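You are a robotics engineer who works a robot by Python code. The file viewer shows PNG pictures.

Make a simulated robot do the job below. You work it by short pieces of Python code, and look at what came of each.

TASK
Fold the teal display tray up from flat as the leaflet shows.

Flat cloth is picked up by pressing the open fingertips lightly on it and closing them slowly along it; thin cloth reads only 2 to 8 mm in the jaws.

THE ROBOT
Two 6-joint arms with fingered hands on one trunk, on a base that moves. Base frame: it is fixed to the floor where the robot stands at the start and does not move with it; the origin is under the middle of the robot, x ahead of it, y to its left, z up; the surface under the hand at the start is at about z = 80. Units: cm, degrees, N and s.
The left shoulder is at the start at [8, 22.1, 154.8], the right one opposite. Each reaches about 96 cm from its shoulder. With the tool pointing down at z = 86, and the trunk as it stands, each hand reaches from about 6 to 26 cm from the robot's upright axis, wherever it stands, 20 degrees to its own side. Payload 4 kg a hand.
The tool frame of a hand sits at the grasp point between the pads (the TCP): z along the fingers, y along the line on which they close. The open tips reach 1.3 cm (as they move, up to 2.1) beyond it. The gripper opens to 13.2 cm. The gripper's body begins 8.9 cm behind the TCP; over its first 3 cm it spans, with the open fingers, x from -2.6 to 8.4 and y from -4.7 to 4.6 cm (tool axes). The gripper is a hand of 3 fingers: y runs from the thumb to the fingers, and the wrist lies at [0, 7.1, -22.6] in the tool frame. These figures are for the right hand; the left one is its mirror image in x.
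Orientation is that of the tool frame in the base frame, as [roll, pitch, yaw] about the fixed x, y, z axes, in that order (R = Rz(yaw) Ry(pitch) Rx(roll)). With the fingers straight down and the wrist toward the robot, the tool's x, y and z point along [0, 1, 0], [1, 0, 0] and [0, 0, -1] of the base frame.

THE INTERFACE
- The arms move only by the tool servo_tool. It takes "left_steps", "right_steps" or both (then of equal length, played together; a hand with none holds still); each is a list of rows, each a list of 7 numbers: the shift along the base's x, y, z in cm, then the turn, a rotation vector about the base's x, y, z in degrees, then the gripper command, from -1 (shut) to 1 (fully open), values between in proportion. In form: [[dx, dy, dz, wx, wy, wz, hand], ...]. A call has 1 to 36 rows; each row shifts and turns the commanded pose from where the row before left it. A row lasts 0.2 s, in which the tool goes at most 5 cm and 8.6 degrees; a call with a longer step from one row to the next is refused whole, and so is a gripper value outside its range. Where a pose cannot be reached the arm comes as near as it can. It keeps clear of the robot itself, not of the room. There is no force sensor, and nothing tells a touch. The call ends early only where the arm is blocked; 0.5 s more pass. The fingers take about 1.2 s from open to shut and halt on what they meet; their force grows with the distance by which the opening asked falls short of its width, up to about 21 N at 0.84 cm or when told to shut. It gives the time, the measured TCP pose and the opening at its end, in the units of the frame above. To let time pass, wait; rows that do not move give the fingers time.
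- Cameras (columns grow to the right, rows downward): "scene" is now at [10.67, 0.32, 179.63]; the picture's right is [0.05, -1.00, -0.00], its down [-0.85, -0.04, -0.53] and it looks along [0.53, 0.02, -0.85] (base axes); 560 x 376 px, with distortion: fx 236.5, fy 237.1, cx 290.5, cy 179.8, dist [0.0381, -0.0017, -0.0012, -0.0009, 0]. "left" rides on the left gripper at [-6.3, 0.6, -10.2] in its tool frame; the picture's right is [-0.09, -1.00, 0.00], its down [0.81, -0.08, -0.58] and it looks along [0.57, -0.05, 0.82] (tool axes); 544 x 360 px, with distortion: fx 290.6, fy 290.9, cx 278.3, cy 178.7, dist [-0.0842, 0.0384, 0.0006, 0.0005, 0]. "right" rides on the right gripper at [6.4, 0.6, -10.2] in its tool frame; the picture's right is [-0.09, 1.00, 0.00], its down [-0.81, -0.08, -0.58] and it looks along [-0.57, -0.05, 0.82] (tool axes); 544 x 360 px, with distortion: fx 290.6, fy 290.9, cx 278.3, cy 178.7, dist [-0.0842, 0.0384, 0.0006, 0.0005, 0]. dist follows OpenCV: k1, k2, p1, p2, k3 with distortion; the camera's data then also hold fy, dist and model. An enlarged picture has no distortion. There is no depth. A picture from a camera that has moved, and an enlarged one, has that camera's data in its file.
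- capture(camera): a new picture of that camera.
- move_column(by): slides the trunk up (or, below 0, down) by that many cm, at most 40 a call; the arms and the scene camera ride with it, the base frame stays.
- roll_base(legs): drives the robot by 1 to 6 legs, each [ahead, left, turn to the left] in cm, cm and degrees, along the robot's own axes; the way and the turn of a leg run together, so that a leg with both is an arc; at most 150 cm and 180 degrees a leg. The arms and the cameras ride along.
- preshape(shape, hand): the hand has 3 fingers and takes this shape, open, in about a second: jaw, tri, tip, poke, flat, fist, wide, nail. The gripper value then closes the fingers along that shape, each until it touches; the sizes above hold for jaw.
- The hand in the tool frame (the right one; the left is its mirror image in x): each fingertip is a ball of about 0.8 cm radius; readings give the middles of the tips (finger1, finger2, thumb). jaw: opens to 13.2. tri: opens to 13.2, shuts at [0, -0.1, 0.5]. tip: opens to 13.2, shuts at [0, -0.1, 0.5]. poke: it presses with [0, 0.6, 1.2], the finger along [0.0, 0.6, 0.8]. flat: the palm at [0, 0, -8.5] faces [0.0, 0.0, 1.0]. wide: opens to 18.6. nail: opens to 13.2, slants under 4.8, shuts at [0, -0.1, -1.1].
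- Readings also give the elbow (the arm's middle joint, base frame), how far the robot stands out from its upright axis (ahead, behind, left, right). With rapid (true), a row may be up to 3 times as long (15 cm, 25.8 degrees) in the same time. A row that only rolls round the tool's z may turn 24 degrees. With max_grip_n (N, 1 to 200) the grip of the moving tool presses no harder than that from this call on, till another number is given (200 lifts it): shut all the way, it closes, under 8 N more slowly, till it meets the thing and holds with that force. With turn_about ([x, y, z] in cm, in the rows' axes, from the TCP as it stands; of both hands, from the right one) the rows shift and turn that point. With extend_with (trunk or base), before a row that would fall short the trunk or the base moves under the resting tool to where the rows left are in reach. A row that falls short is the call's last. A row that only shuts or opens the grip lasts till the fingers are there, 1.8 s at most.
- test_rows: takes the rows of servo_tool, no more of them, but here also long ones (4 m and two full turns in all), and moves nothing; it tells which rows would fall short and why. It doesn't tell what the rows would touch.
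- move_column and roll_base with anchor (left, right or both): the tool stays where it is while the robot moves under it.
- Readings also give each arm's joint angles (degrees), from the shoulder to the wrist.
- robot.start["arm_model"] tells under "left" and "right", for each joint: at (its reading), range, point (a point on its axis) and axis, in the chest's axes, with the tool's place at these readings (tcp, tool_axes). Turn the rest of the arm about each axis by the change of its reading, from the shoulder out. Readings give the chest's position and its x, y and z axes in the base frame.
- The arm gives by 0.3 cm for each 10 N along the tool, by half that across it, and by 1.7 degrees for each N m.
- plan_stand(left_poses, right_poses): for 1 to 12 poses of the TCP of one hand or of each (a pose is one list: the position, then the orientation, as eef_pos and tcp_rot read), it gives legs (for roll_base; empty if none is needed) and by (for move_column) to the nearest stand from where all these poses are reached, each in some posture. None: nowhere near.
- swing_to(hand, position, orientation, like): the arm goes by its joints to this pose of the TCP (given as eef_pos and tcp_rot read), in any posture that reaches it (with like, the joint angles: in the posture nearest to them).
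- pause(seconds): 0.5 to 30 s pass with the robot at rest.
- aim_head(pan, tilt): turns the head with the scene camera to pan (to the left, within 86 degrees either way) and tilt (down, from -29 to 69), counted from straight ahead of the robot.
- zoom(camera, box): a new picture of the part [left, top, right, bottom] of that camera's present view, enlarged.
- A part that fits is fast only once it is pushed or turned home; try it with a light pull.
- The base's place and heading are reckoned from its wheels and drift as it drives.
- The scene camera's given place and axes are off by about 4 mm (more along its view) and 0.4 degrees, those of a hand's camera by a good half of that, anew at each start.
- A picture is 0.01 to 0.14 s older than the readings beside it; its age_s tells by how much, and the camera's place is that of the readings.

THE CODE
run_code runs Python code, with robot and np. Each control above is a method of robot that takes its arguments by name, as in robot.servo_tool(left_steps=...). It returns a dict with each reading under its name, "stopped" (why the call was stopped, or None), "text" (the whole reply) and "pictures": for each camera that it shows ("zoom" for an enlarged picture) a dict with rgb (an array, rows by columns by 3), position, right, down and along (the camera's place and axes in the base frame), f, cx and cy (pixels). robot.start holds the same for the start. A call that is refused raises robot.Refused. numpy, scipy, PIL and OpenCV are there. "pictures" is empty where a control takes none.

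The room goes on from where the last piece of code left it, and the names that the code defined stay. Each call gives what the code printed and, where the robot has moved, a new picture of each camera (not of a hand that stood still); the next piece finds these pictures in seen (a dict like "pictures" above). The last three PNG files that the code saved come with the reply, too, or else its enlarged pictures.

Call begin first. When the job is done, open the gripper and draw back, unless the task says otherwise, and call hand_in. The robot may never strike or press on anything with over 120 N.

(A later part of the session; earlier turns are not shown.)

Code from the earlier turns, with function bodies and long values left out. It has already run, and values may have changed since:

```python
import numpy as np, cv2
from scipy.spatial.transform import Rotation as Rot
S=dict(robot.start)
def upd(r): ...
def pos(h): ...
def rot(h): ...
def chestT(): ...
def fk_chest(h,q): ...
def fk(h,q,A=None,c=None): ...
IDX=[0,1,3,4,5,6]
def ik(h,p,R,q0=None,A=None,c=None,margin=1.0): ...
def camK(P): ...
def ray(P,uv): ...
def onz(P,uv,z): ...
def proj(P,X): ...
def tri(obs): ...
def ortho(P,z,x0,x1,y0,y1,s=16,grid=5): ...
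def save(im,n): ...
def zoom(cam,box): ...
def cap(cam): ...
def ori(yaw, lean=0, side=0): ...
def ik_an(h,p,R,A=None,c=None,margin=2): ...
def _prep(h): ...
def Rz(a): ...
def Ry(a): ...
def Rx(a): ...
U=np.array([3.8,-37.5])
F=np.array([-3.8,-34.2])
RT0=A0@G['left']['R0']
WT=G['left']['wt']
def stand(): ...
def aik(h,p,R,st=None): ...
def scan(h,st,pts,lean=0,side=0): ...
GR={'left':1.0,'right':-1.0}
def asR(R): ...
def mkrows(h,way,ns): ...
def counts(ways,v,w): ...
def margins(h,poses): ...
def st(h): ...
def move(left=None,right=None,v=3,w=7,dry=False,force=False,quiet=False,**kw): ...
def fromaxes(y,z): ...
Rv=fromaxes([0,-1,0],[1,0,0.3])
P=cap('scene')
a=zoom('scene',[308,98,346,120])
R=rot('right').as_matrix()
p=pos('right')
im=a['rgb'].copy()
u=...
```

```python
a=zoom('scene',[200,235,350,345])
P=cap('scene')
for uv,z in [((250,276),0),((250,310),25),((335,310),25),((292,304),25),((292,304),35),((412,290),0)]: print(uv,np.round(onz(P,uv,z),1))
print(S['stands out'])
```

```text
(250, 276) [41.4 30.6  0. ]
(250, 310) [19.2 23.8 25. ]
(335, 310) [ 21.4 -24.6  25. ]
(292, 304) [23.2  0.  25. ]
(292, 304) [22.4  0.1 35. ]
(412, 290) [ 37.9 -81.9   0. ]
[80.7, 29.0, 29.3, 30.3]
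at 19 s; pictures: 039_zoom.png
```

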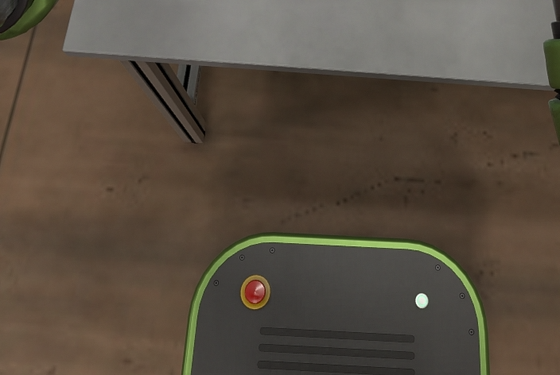

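```python
for dx,dy,dz in [(13,2,-15),(13,2,-20),(13,2,-25)]:
    print('stand',dx,dz); s_=np.array([0.6+dx,dy,154.8+dz,0])
    scan('right',s_,[(56,0,79),(72,-22,79),(72,0,79),(72,0,95),(87,0,79),(84,-14,82)])
    scan('left',s_,[(72,17,80),(72,30,79),(84,22,82)])
```

```text
stand 13 -15
(56, 0, 79) -180:  32 -150:  -7 -120:  32  -90:  33  -60:  15  -30:  -1    0: -12   30: -16   60: -12   90:   0  120:  15  150:  34
(72, -22, 79) -180:  -4 -150:  35 -120:  37  -90:  20  -60:   6  -30:  -1    0:  -3   30:   0   60:   8   90:  22  120:  39  150:  29
(72, 0, 79) -180:  22 -150:   4 -120:  43  -90:  36  -60:  20  -30:  11    0:  --   30:  --   60:  10   90:  15  120:  29  150:  45
(72, 0, 95) -180:  14 -150:   0 -120:  30  -90:  16  -60:   0  -30: -14    0: -24   30: -26   60: -19   90:  -6  120:   9  150:  24
(87, 0, 79) -180:  -- -150:  -- -120:  --  -90:  --  -60:  --  -30:  --    0:  --   30:  --   60:  --   90:  --  120:  --  150:  --
(84, -14, 82) -180:   0 -150:  27 -120:  43  -90:  --  -60:  --  -30:  --    0:  --   30:  --   60:  --   90:  --  120:  36  150:  41
(72, 17, 80) -180:   3 -150:  40 -120:  32  -90:  16  -60:   3  -30:  -3    0:  -5   30:   0   60:   9   90:  24  120:  41  150:  22
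(72, 30, 79) -180:   1 -150:  24 -120:  42  -90:  25  -60:  10  -30:   0    0:  -3   30:  -1   60:   5   90:  18  120:  34  150:  40
(84, 22, 82) -180:  -5 -150:  36 -120:  40  -90:  --  -60:  --  -30:  --    0:  --   30:  --   60:  --   90:  --  120:  42  150:  31
stand 13 -20
(56, 0, 79) -180:  28 -150:  -7 -120:  29  -90:  27  -60:   8  -30:  -7    0: -20   30: -24   60: -19   90:  -7  120:   9  150:  27
(72, -22, 79) -180:  -5 -150:  31 -120:  30  -90:  13  -60:  -1  -30: -11    0: -14   30: -10   60:   0   90:  15  120:  32  150:  26
(72, 0, 79) -180:  19 -150:   3 -120:  38  -90:  29  -60:  13  -30:   0    0:  -5   30:  -6   60:  -2   90:   7  120:  22  150:  38
(72, 0, 95) -180:  12 -150:   0 -120:  23  -90:  10  -60:  -4  -30: -19    0: -31   30: -33   60: -25   90: -11  120:   4  150:  18
(87, 0, 79) -180:  19 -150:  13 -120:  --  -90:  --  -60:  --  -30:  --    0:  --   30:  --   60:  --   90:  --  120:  --  150:  --
(84, -14, 82) -180:   0 -150:  23 -120:  41  -90:  27  -60:  --  -30:  --    0:  --   30:  --   60:  --   90:  24  120:  36  150:  36
(72, 17, 80) -180:   1 -150:  36 -120:  26  -90:   9  -60:  -4  -30: -13    0: -15   30:  -9   60:   2   90:  18  120:  35  150:  19
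(72, 30, 79) -180:   0 -150:  21 -120:  35  -90:  18  -60:   2  -30:  -8    0: -13   30: -11   60:  -2   90:  11  120:  28  150:  35
(84, 22, 82) -180:  -5 -150:  32 -120:  37  -90:  24  -60:  --  -30:  --    0:  --   30:  --   60:  --   90:  25  120:  39  150:  27
stand 13 -25
(56, 0, 79) -180:  25 -150:  -7 -120:  25  -90:  20  -60:   2  -30: -14    0: -27   30: -32   60: -27   90: -13  120:   2  150:  20
(72, -22, 79) -180:  -5 -150:  27 -120:  24  -90:   7  -60:  -8  -30: -19    0: -23   30: -18   60:  -5   90:   9  120:  26  150:  23
(72, 0, 79) -180:  16 -150:   2 -120:  34  -90:  23  -60:   7  -30:  -6    0: -15   30: -16   60: -11   90:   0  120:  16  150:  32
(72, 0, 95) -180:  10 -150:   0 -120:  17  -90:   5  -60:  -9  -30: -24    0: -37   30: -40   60: -30   90: -15  120:   0  150:  12
(87, 0, 79) -180:  15 -150:  10 -120:  38  -90:  --  -60:  --  -30:  --    0:  --   30:  --   60:  --   90:  --  120:  --  150:  35
(84, -14, 82) -180:  -1 -150:  20 -120:  34  -90:  20  -60:  10  -30:  --    0:  --   30:  --   60:  --   90:  15  120:  29  150:  32
(72, 17, 80) -180:   1 -150:  32 -120:  20  -90:   3  -60: -11  -30: -21    0: -23   30: -17   60:  -3   90:  12  120:  28  150:  16
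(72, 30, 79) -180:   0 -150:  18 -120:  28  -90:  12  -60:  -3  -30: -16    0: -22   30: -19   60:  -9   90:   5  120:  21  150:  32
(84, 22, 82) -180:  -5 -150:  28 -120:  30  -90:  16  -60:   8  -30:  --    0:  --   30:  --   60:   8   90:  18  120:  32  150:  24
at 19 s; pictures: none, as the robot has not moved
```

```python
def afk(h,q,s_=None):
    if s_ is None: s_=stand()
    sg=1 if h=='left' else -1; q=np.radians(q); B=Rz(np.radians(s_[3]))
    R1=Rz(q[0]*sg); sh=np.array([7.4,22.08*sg,0])
    el=sh+R1@Ry(-q[1])@np.array([U[0],0,U[1]]); R2=R1@Ry(-(q[1]+q[2])); wr=el+R2@np.array([F[0],0,F[1]])
    R=B@R2@Rz(q[3]*sg)@Ry(-q[4])@Rz(q[5]*sg)@RT0
    wr=B@wr+s_[:3]
    return wr-R@WT,R,wr,B@el+s_[:3]
def curq(h):
    q=np.array(S[h+'_joint angles'])[IDX]
    return min(aik(h,pos(h),rot(h)),key=lambda a:np.abs(a[0]-q).sum())[0]
def jpath(h,p,R,n,via=None):
    q0=curq(h); s=aik(h,np.array(p,float),R); q1,m=s[0]
    assert m>1,(q1,m)
    return [afk(h,q0+(q1-q0)*t)[:2] for t in np.linspace(0,1,n+1)[1:]]
def jmove(dry=False,**tg):
    n=1
    for h,(p,R,g) in tg.items():
        q1=aik(h,np.array(p,float),R)[0][0]; n=max(n,int(np.ceil(np.abs(q1-curq(h)).max()/6)))
    while True:
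        ways={h:[(a,b,g) for a,b in jpath(h,p,R,n)] for h,(p,R,g) in tg.items()}
        if max(counts(ways,4,8))==1: break
        n+=1
    for h in ways:
        Pp=np.array([w[0] for w in ways[h]]); print(h,n,'range',np.round(Pp.min(0)),np.round(Pp.max(0)))
    return move(v=4,w=8,dry=dry,**ways)
jmove(dry=True,right=((52,-12,120),ori(165),-0.4),left=((55,22,120),ori(120),1))
```

```text
right 35 range [ 52. -12. 119.] [ 70.   9. 136.]
left 35 range [ 55.  22. 102.] [ 73.  27. 120.]
left rows 35 margin 3.6 jump 3.9 [   8.   21.  114.   40. -111.  135.]
right rows 35 margin 13.0 jump 4.9 [ -17.   15.  123.  -21. -102. -158.]
at 19 s; pictures: none, as the robot has not moved
```

```python
jmove(left=((56,30,119),ori(120),1))
jmove(right=((53,-14,119),ori(165),-0.4))
```

```text
left 22 range [ 56.  23. 103.] [ 73.  32. 119.]
left [ 55.83  29.97 118.99] [179.9, -0.1, -150.1] w 13.2 q [  17.6   23.   108.8   43.3 -114.2  126.9]
right 35 range [ 53. -14. 118.] [ 70.   7. 136.]
right [ 53.08 -13.86 119.37] [179.8, 0.0, -105.3] w 3.87 q [ -14.5   14.5  122.6  -18.9 -100.4 -159.8]
at 32 s; pictures: scene, right, left
```

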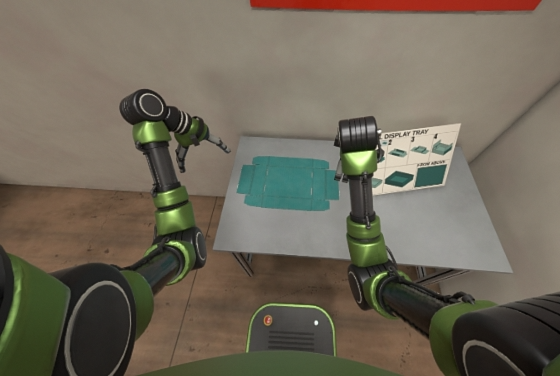

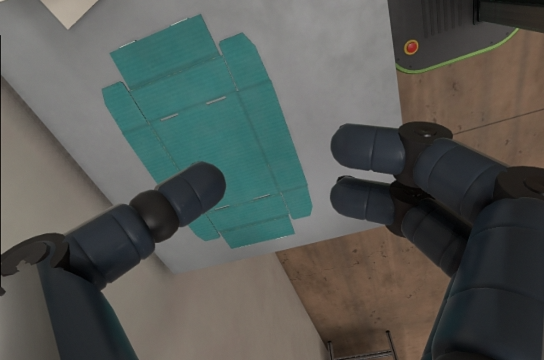

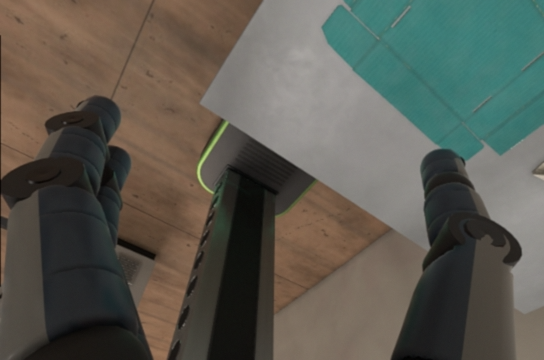

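```python
r=upd(robot.roll_base(legs=[[13,2,0]])); print(S['robot x, y, heading'])
r=upd(robot.move_column(by=-20)); print(r['text'])
r=upd(robot.aim_head(pan=2,tilt=48))
```

```text
[13.42, 1.83, 0.1]
time_s: 37.2
left_eef_pos: [68.87, 32.08, 99.15]
left_tcp_rot: [179.8, 0.0, -150.1]
left_width: 13.2
left_shape: jaw
left_fingertips: [[-1.2, 7.34, 0.5], [1.24, 7.41, 0.55], [0.04, -7.57, 0.39]]
left_joint angles: [17.6, 23.0, 0.0, 108.8, 43.3, -114.2, 126.9]
left_elbow: [38.33, 29.75, 101.95]
right_eef_pos: [66.25, -11.98, 99.27]
right_tcp_rot: [179.9, 0.0, -105.2]
right_width: 3.87
right_shape: nail
right_fingertips: [[1.15, 2.79, -1.01], [-1.17, 2.84, -1.0], [0.06, -2.89, -1.15]]
right_joint angles: [-14.5, 14.5, 0.0, 122.4, -18.9, -100.1, -159.8]
right_elbow: [33.75, -16.98, 99.71]
trunk travel left (down, up): [-60.1, 23.9]
robot x, y, heading: [13.42, 1.83, 0.1]
stands out: [63.7, 29.0, 41.8, 30.7]
chest position: [13.39, 2.1, 134.93]
chest axes: [[1.0, 0.0012, -0.0023], [-0.0012, 1.0, -0.0005], [0.0023, 0.0005, 1.0]]
head pan, tilt: [2.6, 57.7]
at 38 s; pictures: scene, right, left
```

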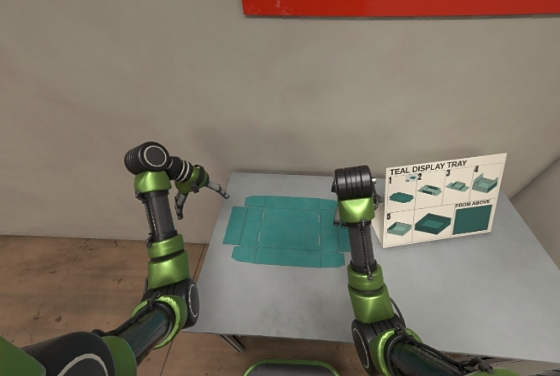

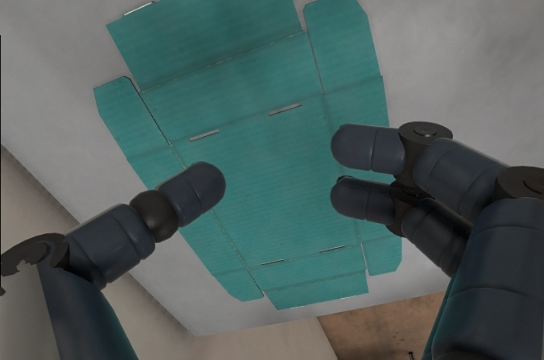

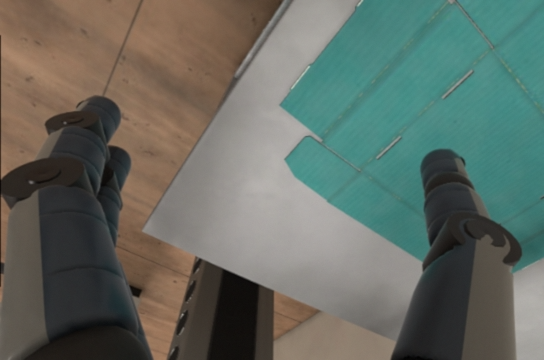

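```python
PS=zoom('scene',[218,188,358,275]); PR=cap('right'); PL=cap('left')
save(ortho(PS,80.2,52,92,-24,32,s=20),'o1.png'); save(ortho(PR,80.2,52,92,-24,32,s=20),'o2.png'); save(ortho(PL,80.2,52,92,-24,32,s=20),'o3.png')
```

```text
at 38 s; pictures: o1.png, o2.png, o3.png
```

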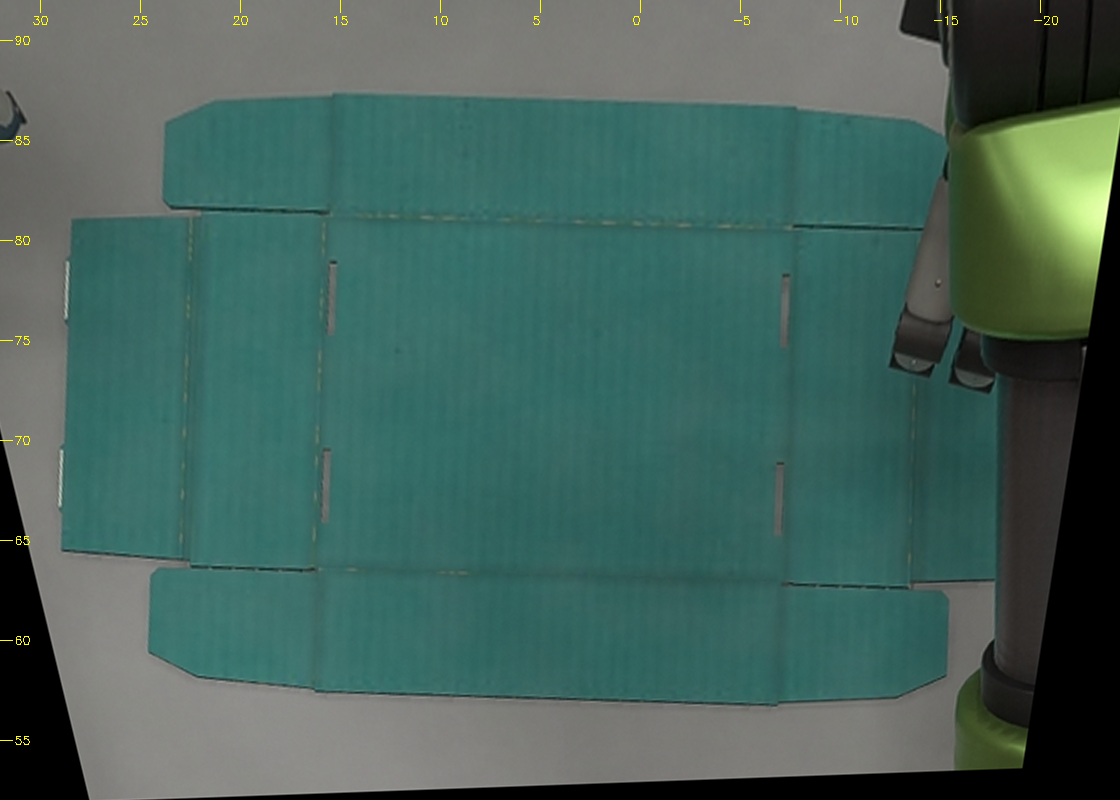

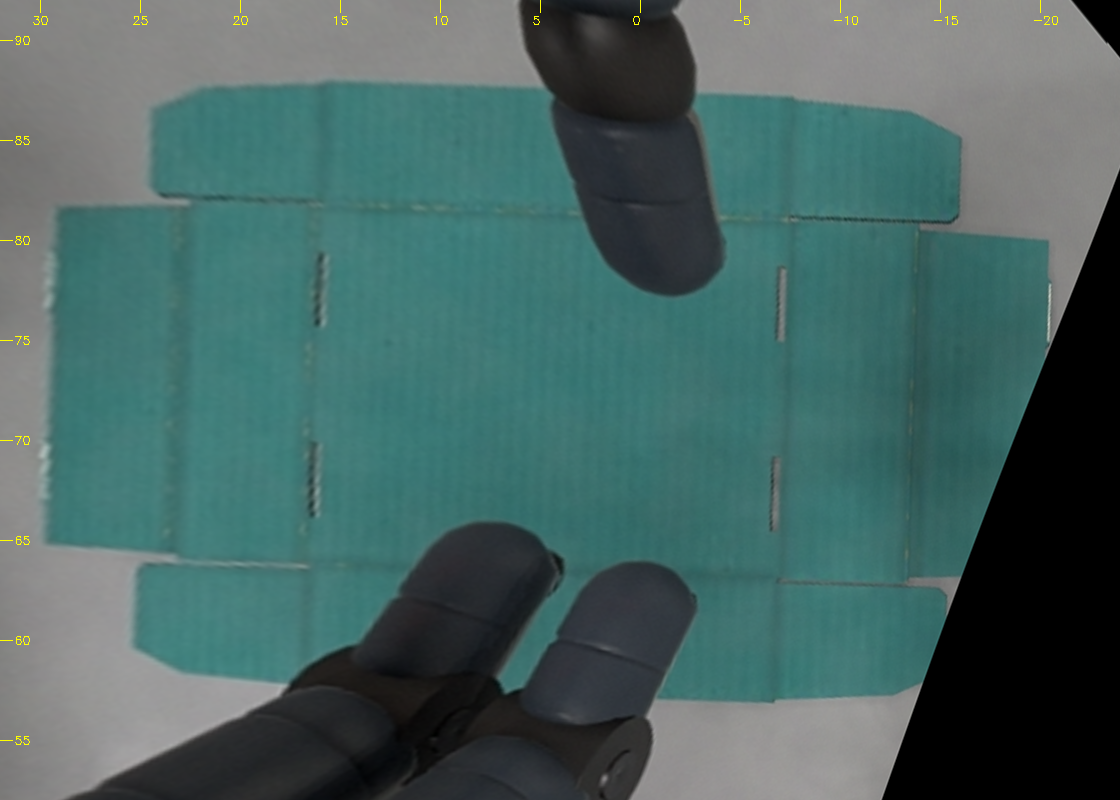

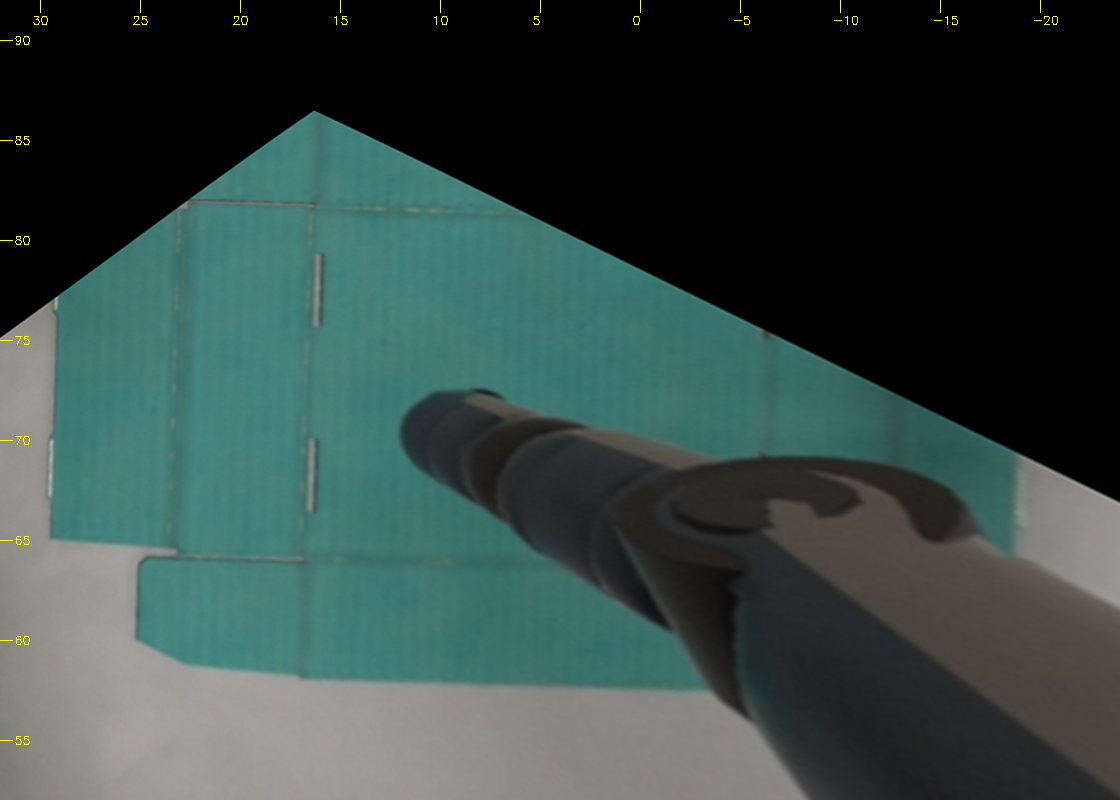

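```python
TR=dict(c=np.array([72.35,4.5,80.0]),yaw=-1.8)
def W(u,v,z=0): return TR['c']+Rz(np.radians(TR['yaw']))@np.array([u,v,z])
def Wi(p): return Rz(np.radians(TR['yaw'])).T@(np.array(p)-TR['c'])
def O(yaw,lean=0,side=0): return ori(yaw+TR['yaw'],lean,side)
def tips(h): return pos(h)+rot(h).apply(np.array(S[h+'_fingertips']))
move(left=(W(0,13,6),O(92),0.1),right=(W(-14,-6,8),O(180),-0.3))
print(S['left_fingertips']); print(np.round([Wi(t) for t in tips('left')],2)); print(np.round([Wi(t) for t in tips('right')],2))
```

```text
left [73.01 17.45 86.01] [179.8, 0.0, -179.7] w 7.57 q [   0.3   22.5   85.5   41.2 -103.7  101.6]
right [58.14 -1.13 87.6 ] [-179.8, 0.1, -91.6] w 4.47 q [ -32.9   -0.9  119.1  -21.7  -83.7 -149.7]
[[-1.2, 4.58, 0.66], [1.27, 4.53, 0.62], [-0.05, -4.58, 0.39]]
[[ 1.28 17.59  5.37]
 [-1.18 17.45  5.41]
 [ 0.47  8.39  5.6 ]]
[[-17.11  -7.3    8.58]
 [-17.08  -4.91   8.6 ]
 [-10.86  -6.09   8.71]]
at 40 s; pictures: scene, right, left
```

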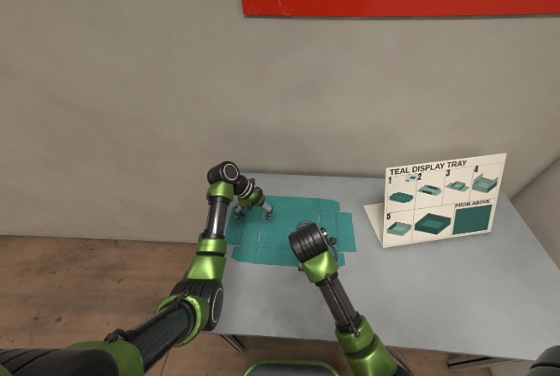

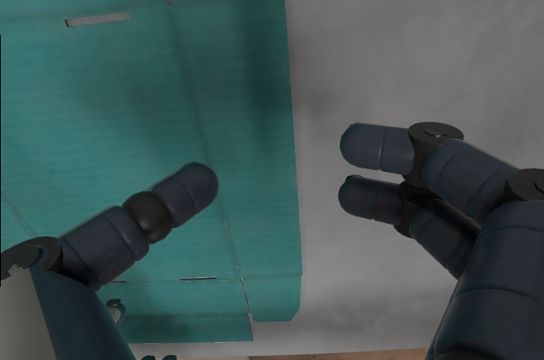

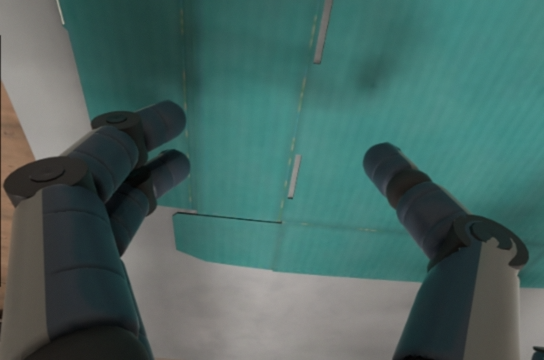

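```python
move(left=(W(0,13,2.6),O(92,-1.5),None))
def step(h,d,w=(0,0,0),g=None,n=1,**kw):
    if g is not None: GR[h]=g
    r=upd(robot.servo_tool(**{h+'_steps':[[float(x) for x in np.r_[np.array(d)/n,np.array(w)/n,GR[h]]]]*n},**kw)); return r
for i in range(7):
    r=step('left',[0,0,-0.2]); print(i,np.round(pos('left'),2),S['left_tcp_rot'],S['left_width'],S['left_fingertips'],np.round(tips('left')[:,2],2))
```

```text
left [72.72 17.55 82.59] [-178.1, -0.1, -179.7] w 7.27 q [  1.3  21.3  81.1  42.7 -99.9  97.5]
0 [72.58 17.72 82.38] [-178.1, -0.1, -179.8] 7.28 [[-1.25, 4.41, 0.61], [1.23, 4.34, 0.55], [0.01, -4.45, 0.33]] [81.62 81.69 82.2 ]
1 [72.62 17.74 82.34] [-178.1, -0.1, -179.8] 7.28 [[-1.25, 4.41, 0.61], [1.23, 4.34, 0.55], [0.01, -4.45, 0.33]] [81.58 81.65 82.16]
2 [72.63 17.8  82.12] [-178.1, -0.1, -179.8] 7.28 [[-1.25, 4.41, 0.61], [1.23, 4.34, 0.55], [0.01, -4.45, 0.33]] [81.36 81.43 81.94]
3 [72.5  17.65 81.83] [-178.1, -0.1, -179.8] 7.28 [[-1.25, 4.41, 0.61], [1.23, 4.34, 0.55], [0.01, -4.45, 0.33]] [81.07 81.14 81.65]
4 [72.46 17.56 81.76] [-178.2, 0.0, -179.6] 7.25 [[-1.24, 4.38, 0.44], [1.2, 4.36, 0.44], [0.01, -4.45, 0.33]] [81.18 81.18 81.57]
5 [72.48 17.54 81.71] [-178.5, 0.0, -179.7] 7.26 [[-1.24, 4.38, 0.44], [1.2, 4.36, 0.44], [0.01, -4.45, 0.33]] [81.16 81.16 81.5 ]
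6 [72.61 17.55 81.68] [-178.7, 0.0, -179.6] 7.26 [[-1.24, 4.38, 0.44], [1.2, 4.36, 0.44], [0.01, -4.45, 0.33]] [81.14 81.14 81.45]
at 45 s; pictures: scene, left
```

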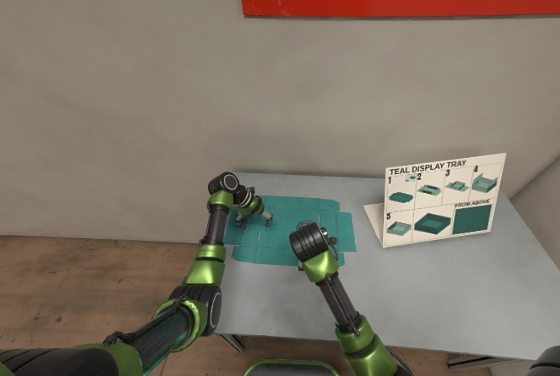

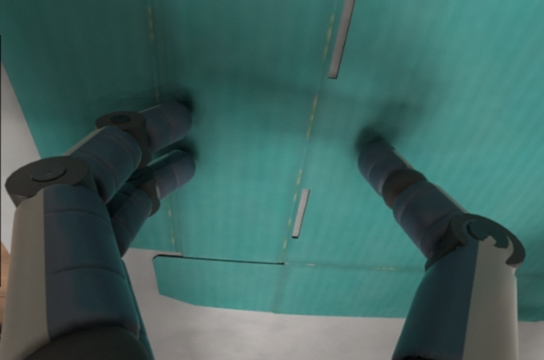

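```python
print('right now',pos('right'),W(-14,-6,8))
for i in range(5):
    r=step('left',[0,0,0.2]); print(i,np.round(pos('left'),2),S['left_tcp_rot'],S['left_width'],S['left_fingertips'],np.round(tips('left')[:,2],2))
```

```text
right now [58.11 -1.18 87.65] [58.1684436  -1.05728874 88.        ]
0 [72.62 17.54 81.67] [-178.8, 0.1, -179.6] 7.26 [[-1.24, 4.38, 0.44], [1.2, 4.36, 0.44], [0.01, -4.45, 0.33]] [81.14 81.14 81.43]
1 [72.62 17.52 81.71] [-178.5, 0.0, -179.7] 7.3 [[-1.22, 4.53, 0.45], [1.18, 4.49, 0.55], [0.01, -4.45, 0.33]] [81.14 81.04 81.5 ]
2 [72.46 17.63 81.95] [-178.1, -0.1, -179.7] 7.45 [[-1.15, 4.57, 0.61], [1.12, 4.49, 0.66], [0.01, -4.45, 0.33]] [81.19 81.14 81.77]
3 [72.63 17.67 82.08] [-178.1, -0.1, -179.7] 7.28 [[-1.22, 4.41, 0.56], [1.24, 4.42, 0.52], [0.01, -4.45, 0.33]] [81.37 81.42 81.9 ]
4 [72.64 17.61 82.12] [-178.1, -0.1, -179.7] 7.28 [[-1.22, 4.41, 0.56], [1.24, 4.42, 0.52], [0.01, -4.45, 0.33]] [81.41 81.46 81.94]
at 48 s; pictures: scene, left
```

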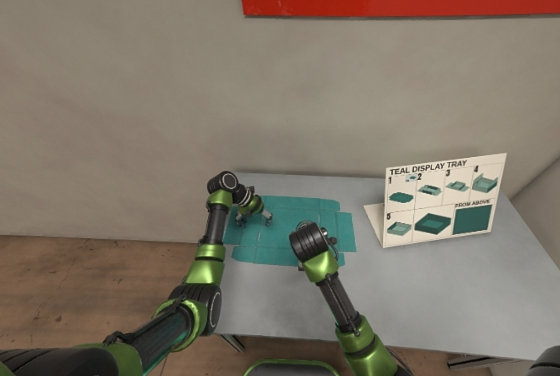

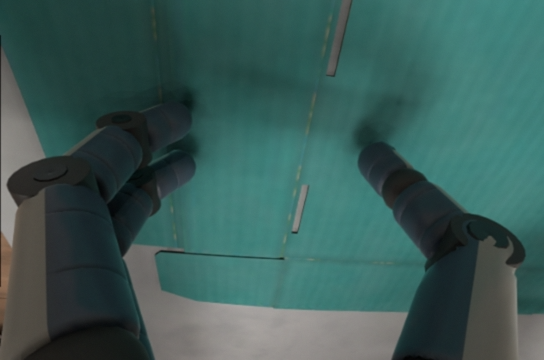

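```python
CMD={}
def sync(h): CMD[h]=[pos(h),rot(h)]
sync('left');sync('right'); CMD['left'][0][2]=82.2
def mkrows(h,way,ns):
    rows=[];p,R=CMD[h];g=GR[h];poses=[]
    for (p1,R1,g1),n in zip(way,ns):
        p1=p if p1 is None else np.array(p1,float); R1=R if R1 is None else asR(R1); g1=g if g1 is None else g1
        w=(R1*R.inv()).as_rotvec(degrees=True)
        for i in range(n):
            rows.append([float(v) for v in np.r_[(p1-p)/n,w/n,g+(g1-g)*(i+1)/n]])
            poses.append((p+(p1-p)*(i+1)/n,Rot.from_rotvec(w*(i+1)/n,degrees=True)*R))
        p,R,g=p1,R1,g1
    return rows,poses,g
def counts(ways,v,w):
    n=len(next(iter(ways.values()))); ns=[1]*n
    for h,way in ways.items():
        p,R=CMD[h]
        for i,(p1,R1,g1) in enumerate(way):
            p1=p if p1 is None else np.array(p1,float); R1=R if R1 is None else asR(R1)
            ns[i]=max(ns[i],int(np.ceil(np.linalg.norm(p1-p)/v-1e-6)),int(np.ceil(np.degrees((R1*R.inv()).magnitude())/w-1e-6)))
            p,R=p1,R1
    return ns
def st(h):
    print(h,'tray',np.round(Wi(pos(h)),2),'err',np.round(pos(h)-CMD[h][0],2),np.round((rot(h)*CMD[h][1].inv()).as_rotvec(degrees=True),1),'w',S[h+'_width'],'q',np.round(np.array(S[h+'_joint angles'])[IDX]).astype(int),'\n   tips',np.round([Wi(t) for t in tips(h)],2).tolist())
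def move(left=None,right=None,v=3,w=7,dry=False,force=False,quiet=False,**kw):
    ways={h:(x if isinstance(x,list) else [x]) for h,x in(('left',left),('right',right)) if x is not None}
    ns=counts(ways,v,w); RW={};PO={};ok=True
    for h in ways:
        RW[h],PO[h],_=mkrows(h,ways[h],ns); m,j,q=margins(h,PO[h])
        if dry or m<1 or j>30: print(h,'rows',sum(ns),'margin %.1f jump %.1f'%(m,j),np.round(q))
        if m<1 or j>30: ok=False
    if dry: return ok
    if not ok and not force: raise RuntimeError('path not reachable')
    N=sum(ns); k=int(np.ceil(N/36)); stp=int(np.ceil(N/k))
    for i in range(0,N,stp):
        r=upd(robot.servo_tool(**{h+'_steps':RW[h][i:i+stp] for h in ways},**kw))
        for h in ways: GR[h]=RW[h][min(N,i+stp)-1][6]; CMD[h]=list(PO[h][min(N,i+stp)-1])
        bad=[l for l in r['text'].split('\n') if 'out of reach' in l or 'blocked' in l or 'short' in l]
        if r.get('stopped') or bad:
            print(bad); 
            for h in ways: st(h); sync(h)
            raise RuntimeError('move ended early')
    if not quiet:
        for h in ways: st(h)
    return r
def rel(h,d,g=None,v=1,**kw):
    return move(**{h:(CMD[h][0]+Rz(np.radians(TR['yaw']))@np.array(d,float),None,g)},v=v,**kw)
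del step
move(left=[(W(0,13,2.2),O(92,1.5),None),(W(0,13,1.15),None,None)],v=0.4)
move(right=(W(-14.2,-3,1.2),O(180,-6),-0.3),v=2)
```

```text
left tray [-0.13 13.04  1.62] err [-0.13  0.05  0.47] [-0.6 -0.4 -0.5] w 7.22 q [  0  21  80  40 -99  97] 
   tips [[0.98, 17.49, 1.14], [-1.48, 17.44, 1.16], [-0.02, 8.6, 1.22]]
right tray [-14.39  -2.9    1.58] err [-0.18  0.1   0.38] [-0.2  0.   0.1] w 4.47 q [ -39   -4  110  -30  -71 -138] 
   tips [[-17.55, -4.12, 2.25], [-17.53, -1.73, 2.26], [-11.35, -2.92, 3.01]]
at 51 s; pictures: scene, right, left
```

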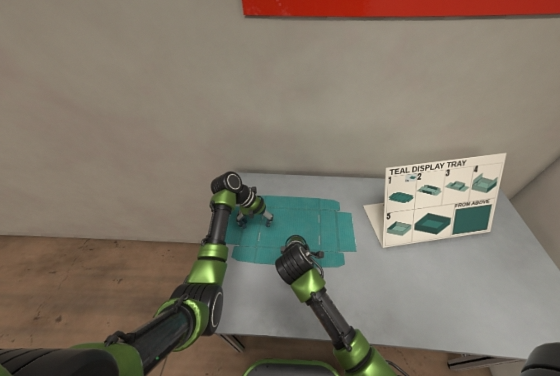

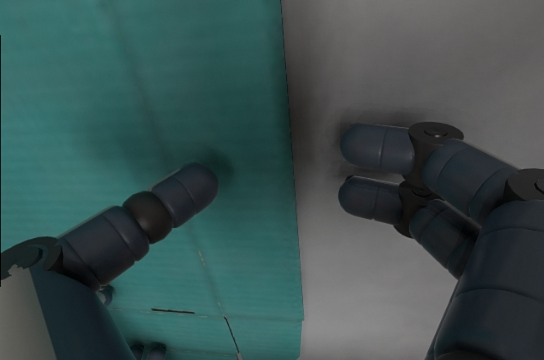

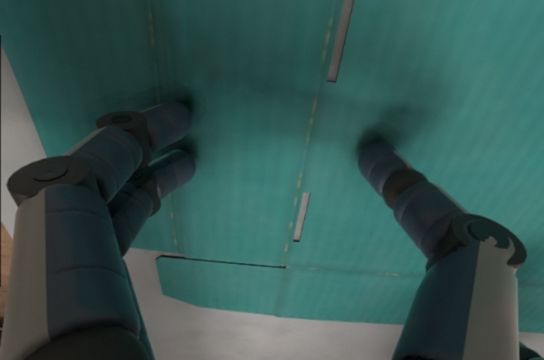

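```python
rel('right',[0,0,-0.8])
for i in range(5):
    rel('right',[0,0,-0.2]); print('   ',S['right_fingertips'])
a=zoom('right',[260,100,440,240])
```

```text
right tray [-14.35  -2.96   0.79] err [-0.15  0.04  0.39] [-0.2 -0.1  0.1] w 4.47 q [ -39   -4  109  -30  -70 -138] 
   tips [[-17.52, -4.18, 1.45], [-17.5, -1.79, 1.47], [-11.32, -2.98, 2.22]]
right tray [-14.23  -2.95   0.6 ] err [-0.03  0.05  0.4 ] [-0.2  0.   0.1] w 4.47 q [ -39   -4  109  -30  -70 -138] 
   tips [[-17.4, -4.16, 1.27], [-17.38, -1.77, 1.28], [-11.2, -2.97, 2.03]]
    [[1.21, 3.08, -0.99], [-1.18, 3.05, -1.01], [0.03, -3.17, -1.1]]
right tray [-14.37  -2.9    0.44] err [-0.16  0.1   0.44] [-0.2 -0.1  0.1] w 4.47 q [ -39   -4  108  -30  -70 -137] 
   tips [[-17.53, -4.12, 1.1], [-17.51, -1.73, 1.12], [-11.33, -2.92, 1.87]]
    [[1.21, 3.08, -0.99], [-1.18, 3.05, -1.01], [0.03, -3.17, -1.1]]
right tray [-14.24  -2.84   0.22] err [-0.03  0.16  0.42] [-0.2  0.   0.1] w 4.47 q [ -39   -4  108  -31  -69 -137] 
   tips [[-17.4, -4.05, 0.89], [-17.38, -1.66, 0.9], [-11.2, -2.86, 1.65]]
    [[1.21, 3.08, -0.99], [-1.18, 3.05, -1.01], [0.03, -3.17, -1.1]]
right tray [-14.26  -2.78   0.12] err [-0.05  0.22  0.52] [-0.2  0.   0.1] w 4.47 q [ -39   -4  108  -31  -69 -137] 
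   tips [[-17.42, -3.99, 0.79], [-17.4, -1.6, 0.8], [-11.22, -2.8, 1.55]]
    [[1.21, 3.08, -0.99], [-1.18, 3.05, -1.01], [0.03, -3.17, -1.1]]
right tray [-14.32  -2.83   0.03] err [-0.11  0.17  0.63] [-0.2  0.   0.1] w 4.47 q [ -40   -4  108  -31  -69 -137] 
   tips [[-17.49, -3.99, 0.79], [-17.53, -1.63, 0.78], [-11.28, -2.85, 1.46]]
    [[1.16, 3.08, -1.08], [-1.2, 3.11, -1.09], [0.03, -3.17, -1.1]]
at 54 s; pictures: scene, right, 077_zoom.png
```

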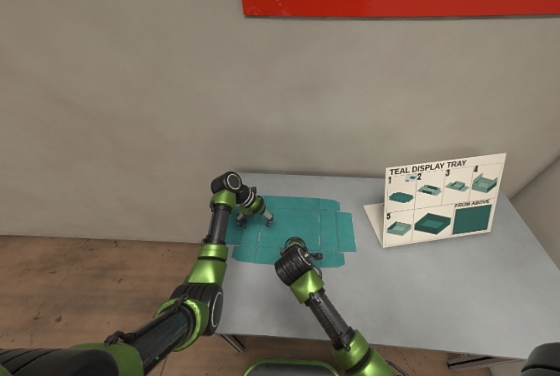

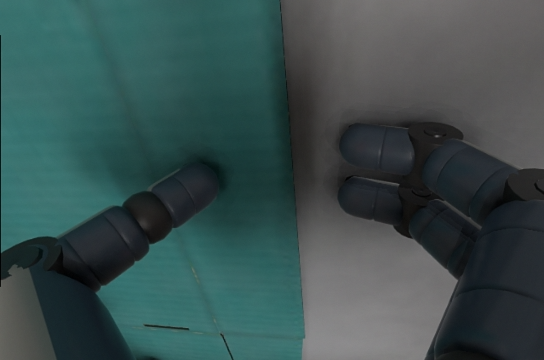

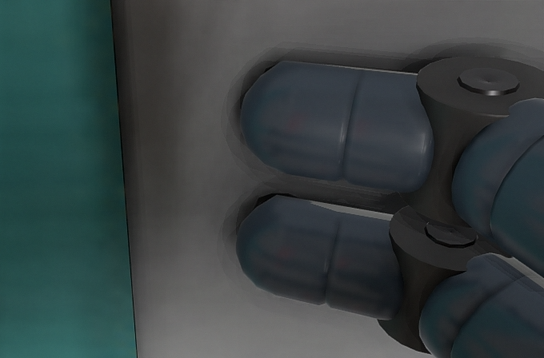

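```python
def strip(ims,n,cols=2):
    ims=[i['rgb'] if isinstance(i,dict) else i for i in ims]
    h=max(i.shape[0] for i in ims);w=max(i.shape[1] for i in ims)
    rows=int(np.ceil(len(ims)/cols)); o=np.zeros((rows*h,cols*w,3),np.uint8)
    for k,i in enumerate(ims): o[k//cols*h:k//cols*h+i.shape[0],k%cols*w:k%cols*w+i.shape[1]]=i
    save(o,n)
ims=[]
for d in [1.5,0.5,0.5,0.5]:
    rel('right',[d,0,0],v=0.3); ims.append(zoom('right',[260,100,440,240]))
st('left')
strip(ims,'s.png')
```

```text
right tray [-12.74  -2.83  -0.02] err [-0.03  0.17  0.58] [0.  0.2 0.1] w 4.53 q [ -38   -2  106  -29  -68 -138] 
   tips [[-15.91, -4.0, 0.74], [-15.94, -1.64, 0.75], [-9.69, -2.86, 1.39]]
right tray [-12.43  -2.86   0.11] err [-0.22  0.15  0.71] [-0.1  0.2  0.2] w 4.51 q [ -37   -2  105  -29  -68 -139] 
   tips [[-15.6, -4.03, 0.88], [-15.63, -1.67, 0.88], [-9.38, -2.88, 1.52]]
right tray [-11.99  -2.95   0.16] err [-0.29  0.06  0.76] [-0.1  0.4  0.2] w 4.64 q [ -37   -1  105  -29  -68 -139] 
   tips [[-15.31, -4.14, 0.94], [-15.43, -1.72, 0.88], [-8.95, -2.97, 1.56]]
right tray [-11.47  -3.01  -0.02] err [-0.27 -0.    0.58] [-0.1  0.4  0.2] w 4.66 q [ -36    0  104  -28  -68 -140] 
   tips [[-14.74, -4.18, 0.78], [-14.88, -1.84, 0.63], [-8.42, -3.03, 1.38]]
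left tray [-0.14 13.06  1.65] err [-0.14  0.07  0.5 ] [-0.5 -0.6 -0.1] w 7.2 q [  0  21  80  40 -98  97] 
   tips [[0.94, 17.52, 1.18], [-1.52, 17.45, 1.19], [-0.01, 8.63, 1.17]]
at 58 s; pictures: scene, right, s.png
```

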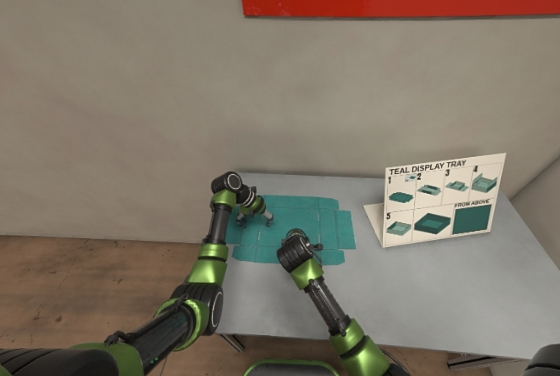

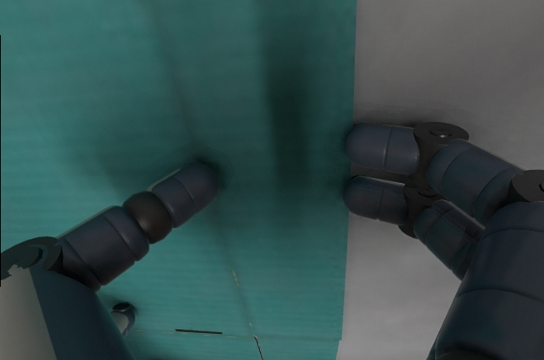

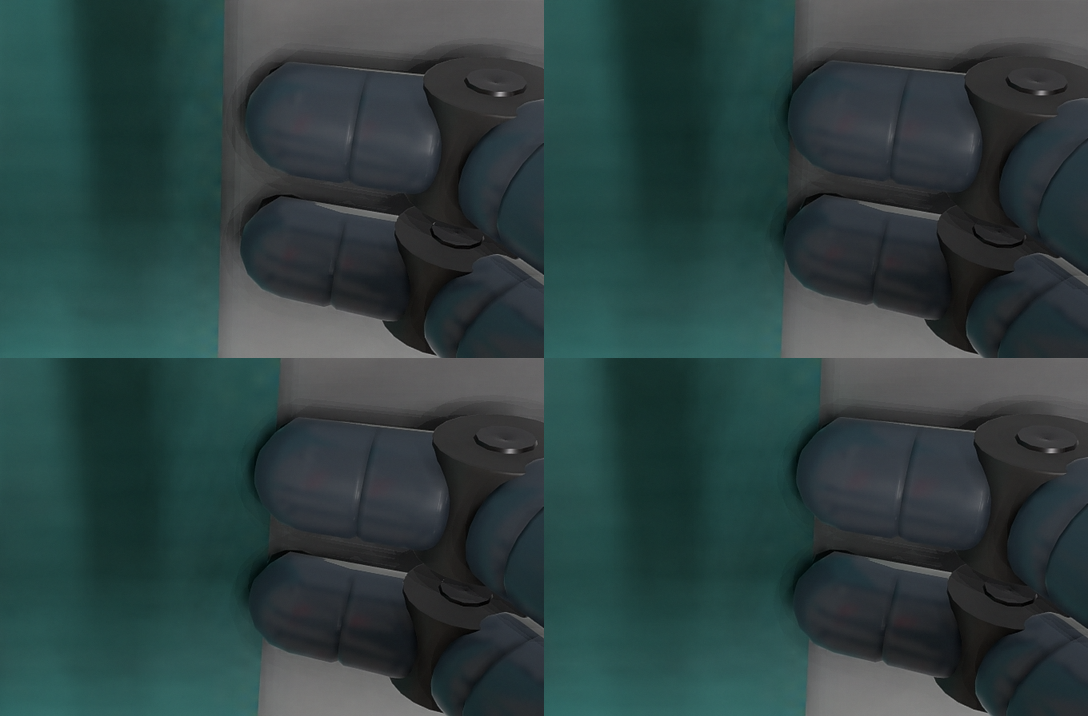

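```python
ims=[zoom('right',[320,105,410,165])]
for d in [(0.05,0,0.4),(0.05,0,0.4),(0.1,0,0.5)]:
    rel('right',d,v=0.2); ims.append(zoom('right',[320,105,410,165]))
strip(ims,'s.png')
a=zoom('left',[150,220,450,360]); save(a['rgb'],'l.png')
```

```text
right tray [-11.38  -3.06   0.03] err [-0.23 -0.05  0.23] [-0.2  0.2  0.2] w 4.68 q [ -36    0  104  -28  -68 -140] 
   tips [[-14.56, -4.27, 0.61], [-14.59, -1.92, 0.72], [-8.34, -3.07, 1.44]]
right tray [-11.39  -3.07   0.38] err [-0.29 -0.06  0.18] [-0.2  0.1  0.1] w 4.48 q [ -36    0  105  -29  -68 -140] 
   tips [[-14.43, -4.26, 1.18], [-14.63, -1.81, 1.18], [-8.35, -3.09, 1.8]]
right tray [-11.06  -2.95   0.99] err [-0.06  0.05  0.29] [-0.2  0.   0. ] w 4.41 q [ -36    0  106  -28  -68 -141] 
   tips [[-14.11, -4.14, 1.78], [-13.99, -1.7, 1.83], [-8.03, -2.97, 2.42]]
at 62 s; pictures: scene, right, s.png, l.png
```

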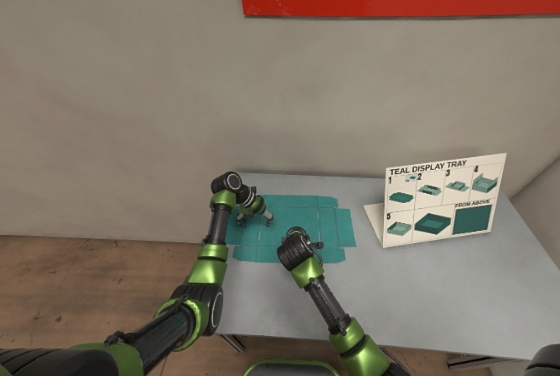

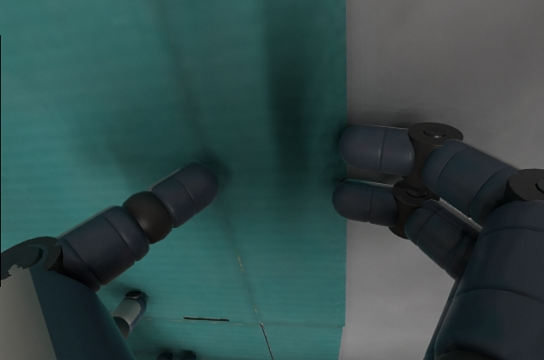

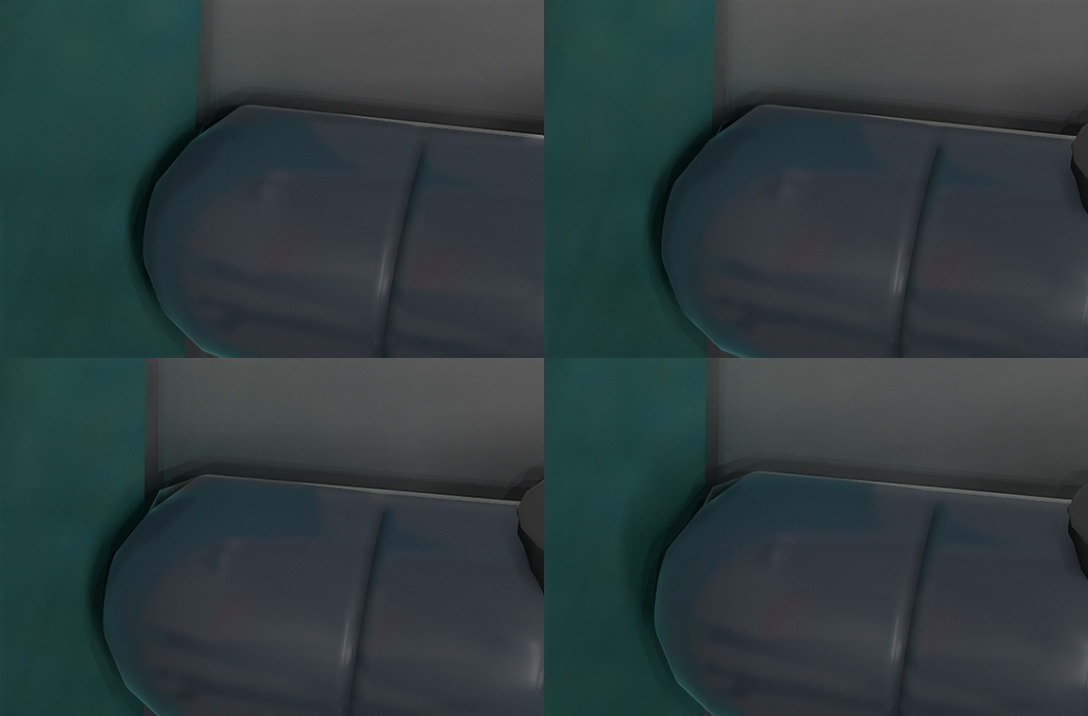

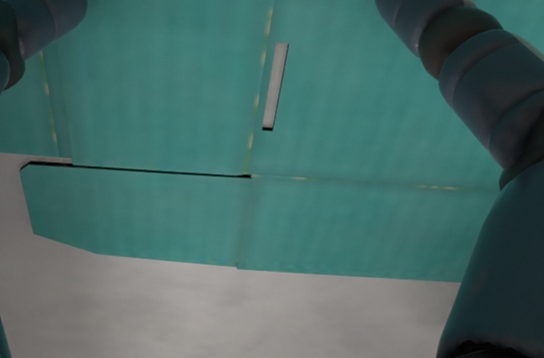

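```python
PS=zoom('scene',[218,188,358,275]); PL=cap('left')
strip([ortho(PS,80.2,52,76,-20,32,s=20),ortho(PL,80.2,52,76,-20,32,s=20)],'s.png',1)
a=zoom('scene',[225,235,285,275]); save(a['rgb'],'l.png')
```

```text
at 62 s; pictures: s.png, l.png
```

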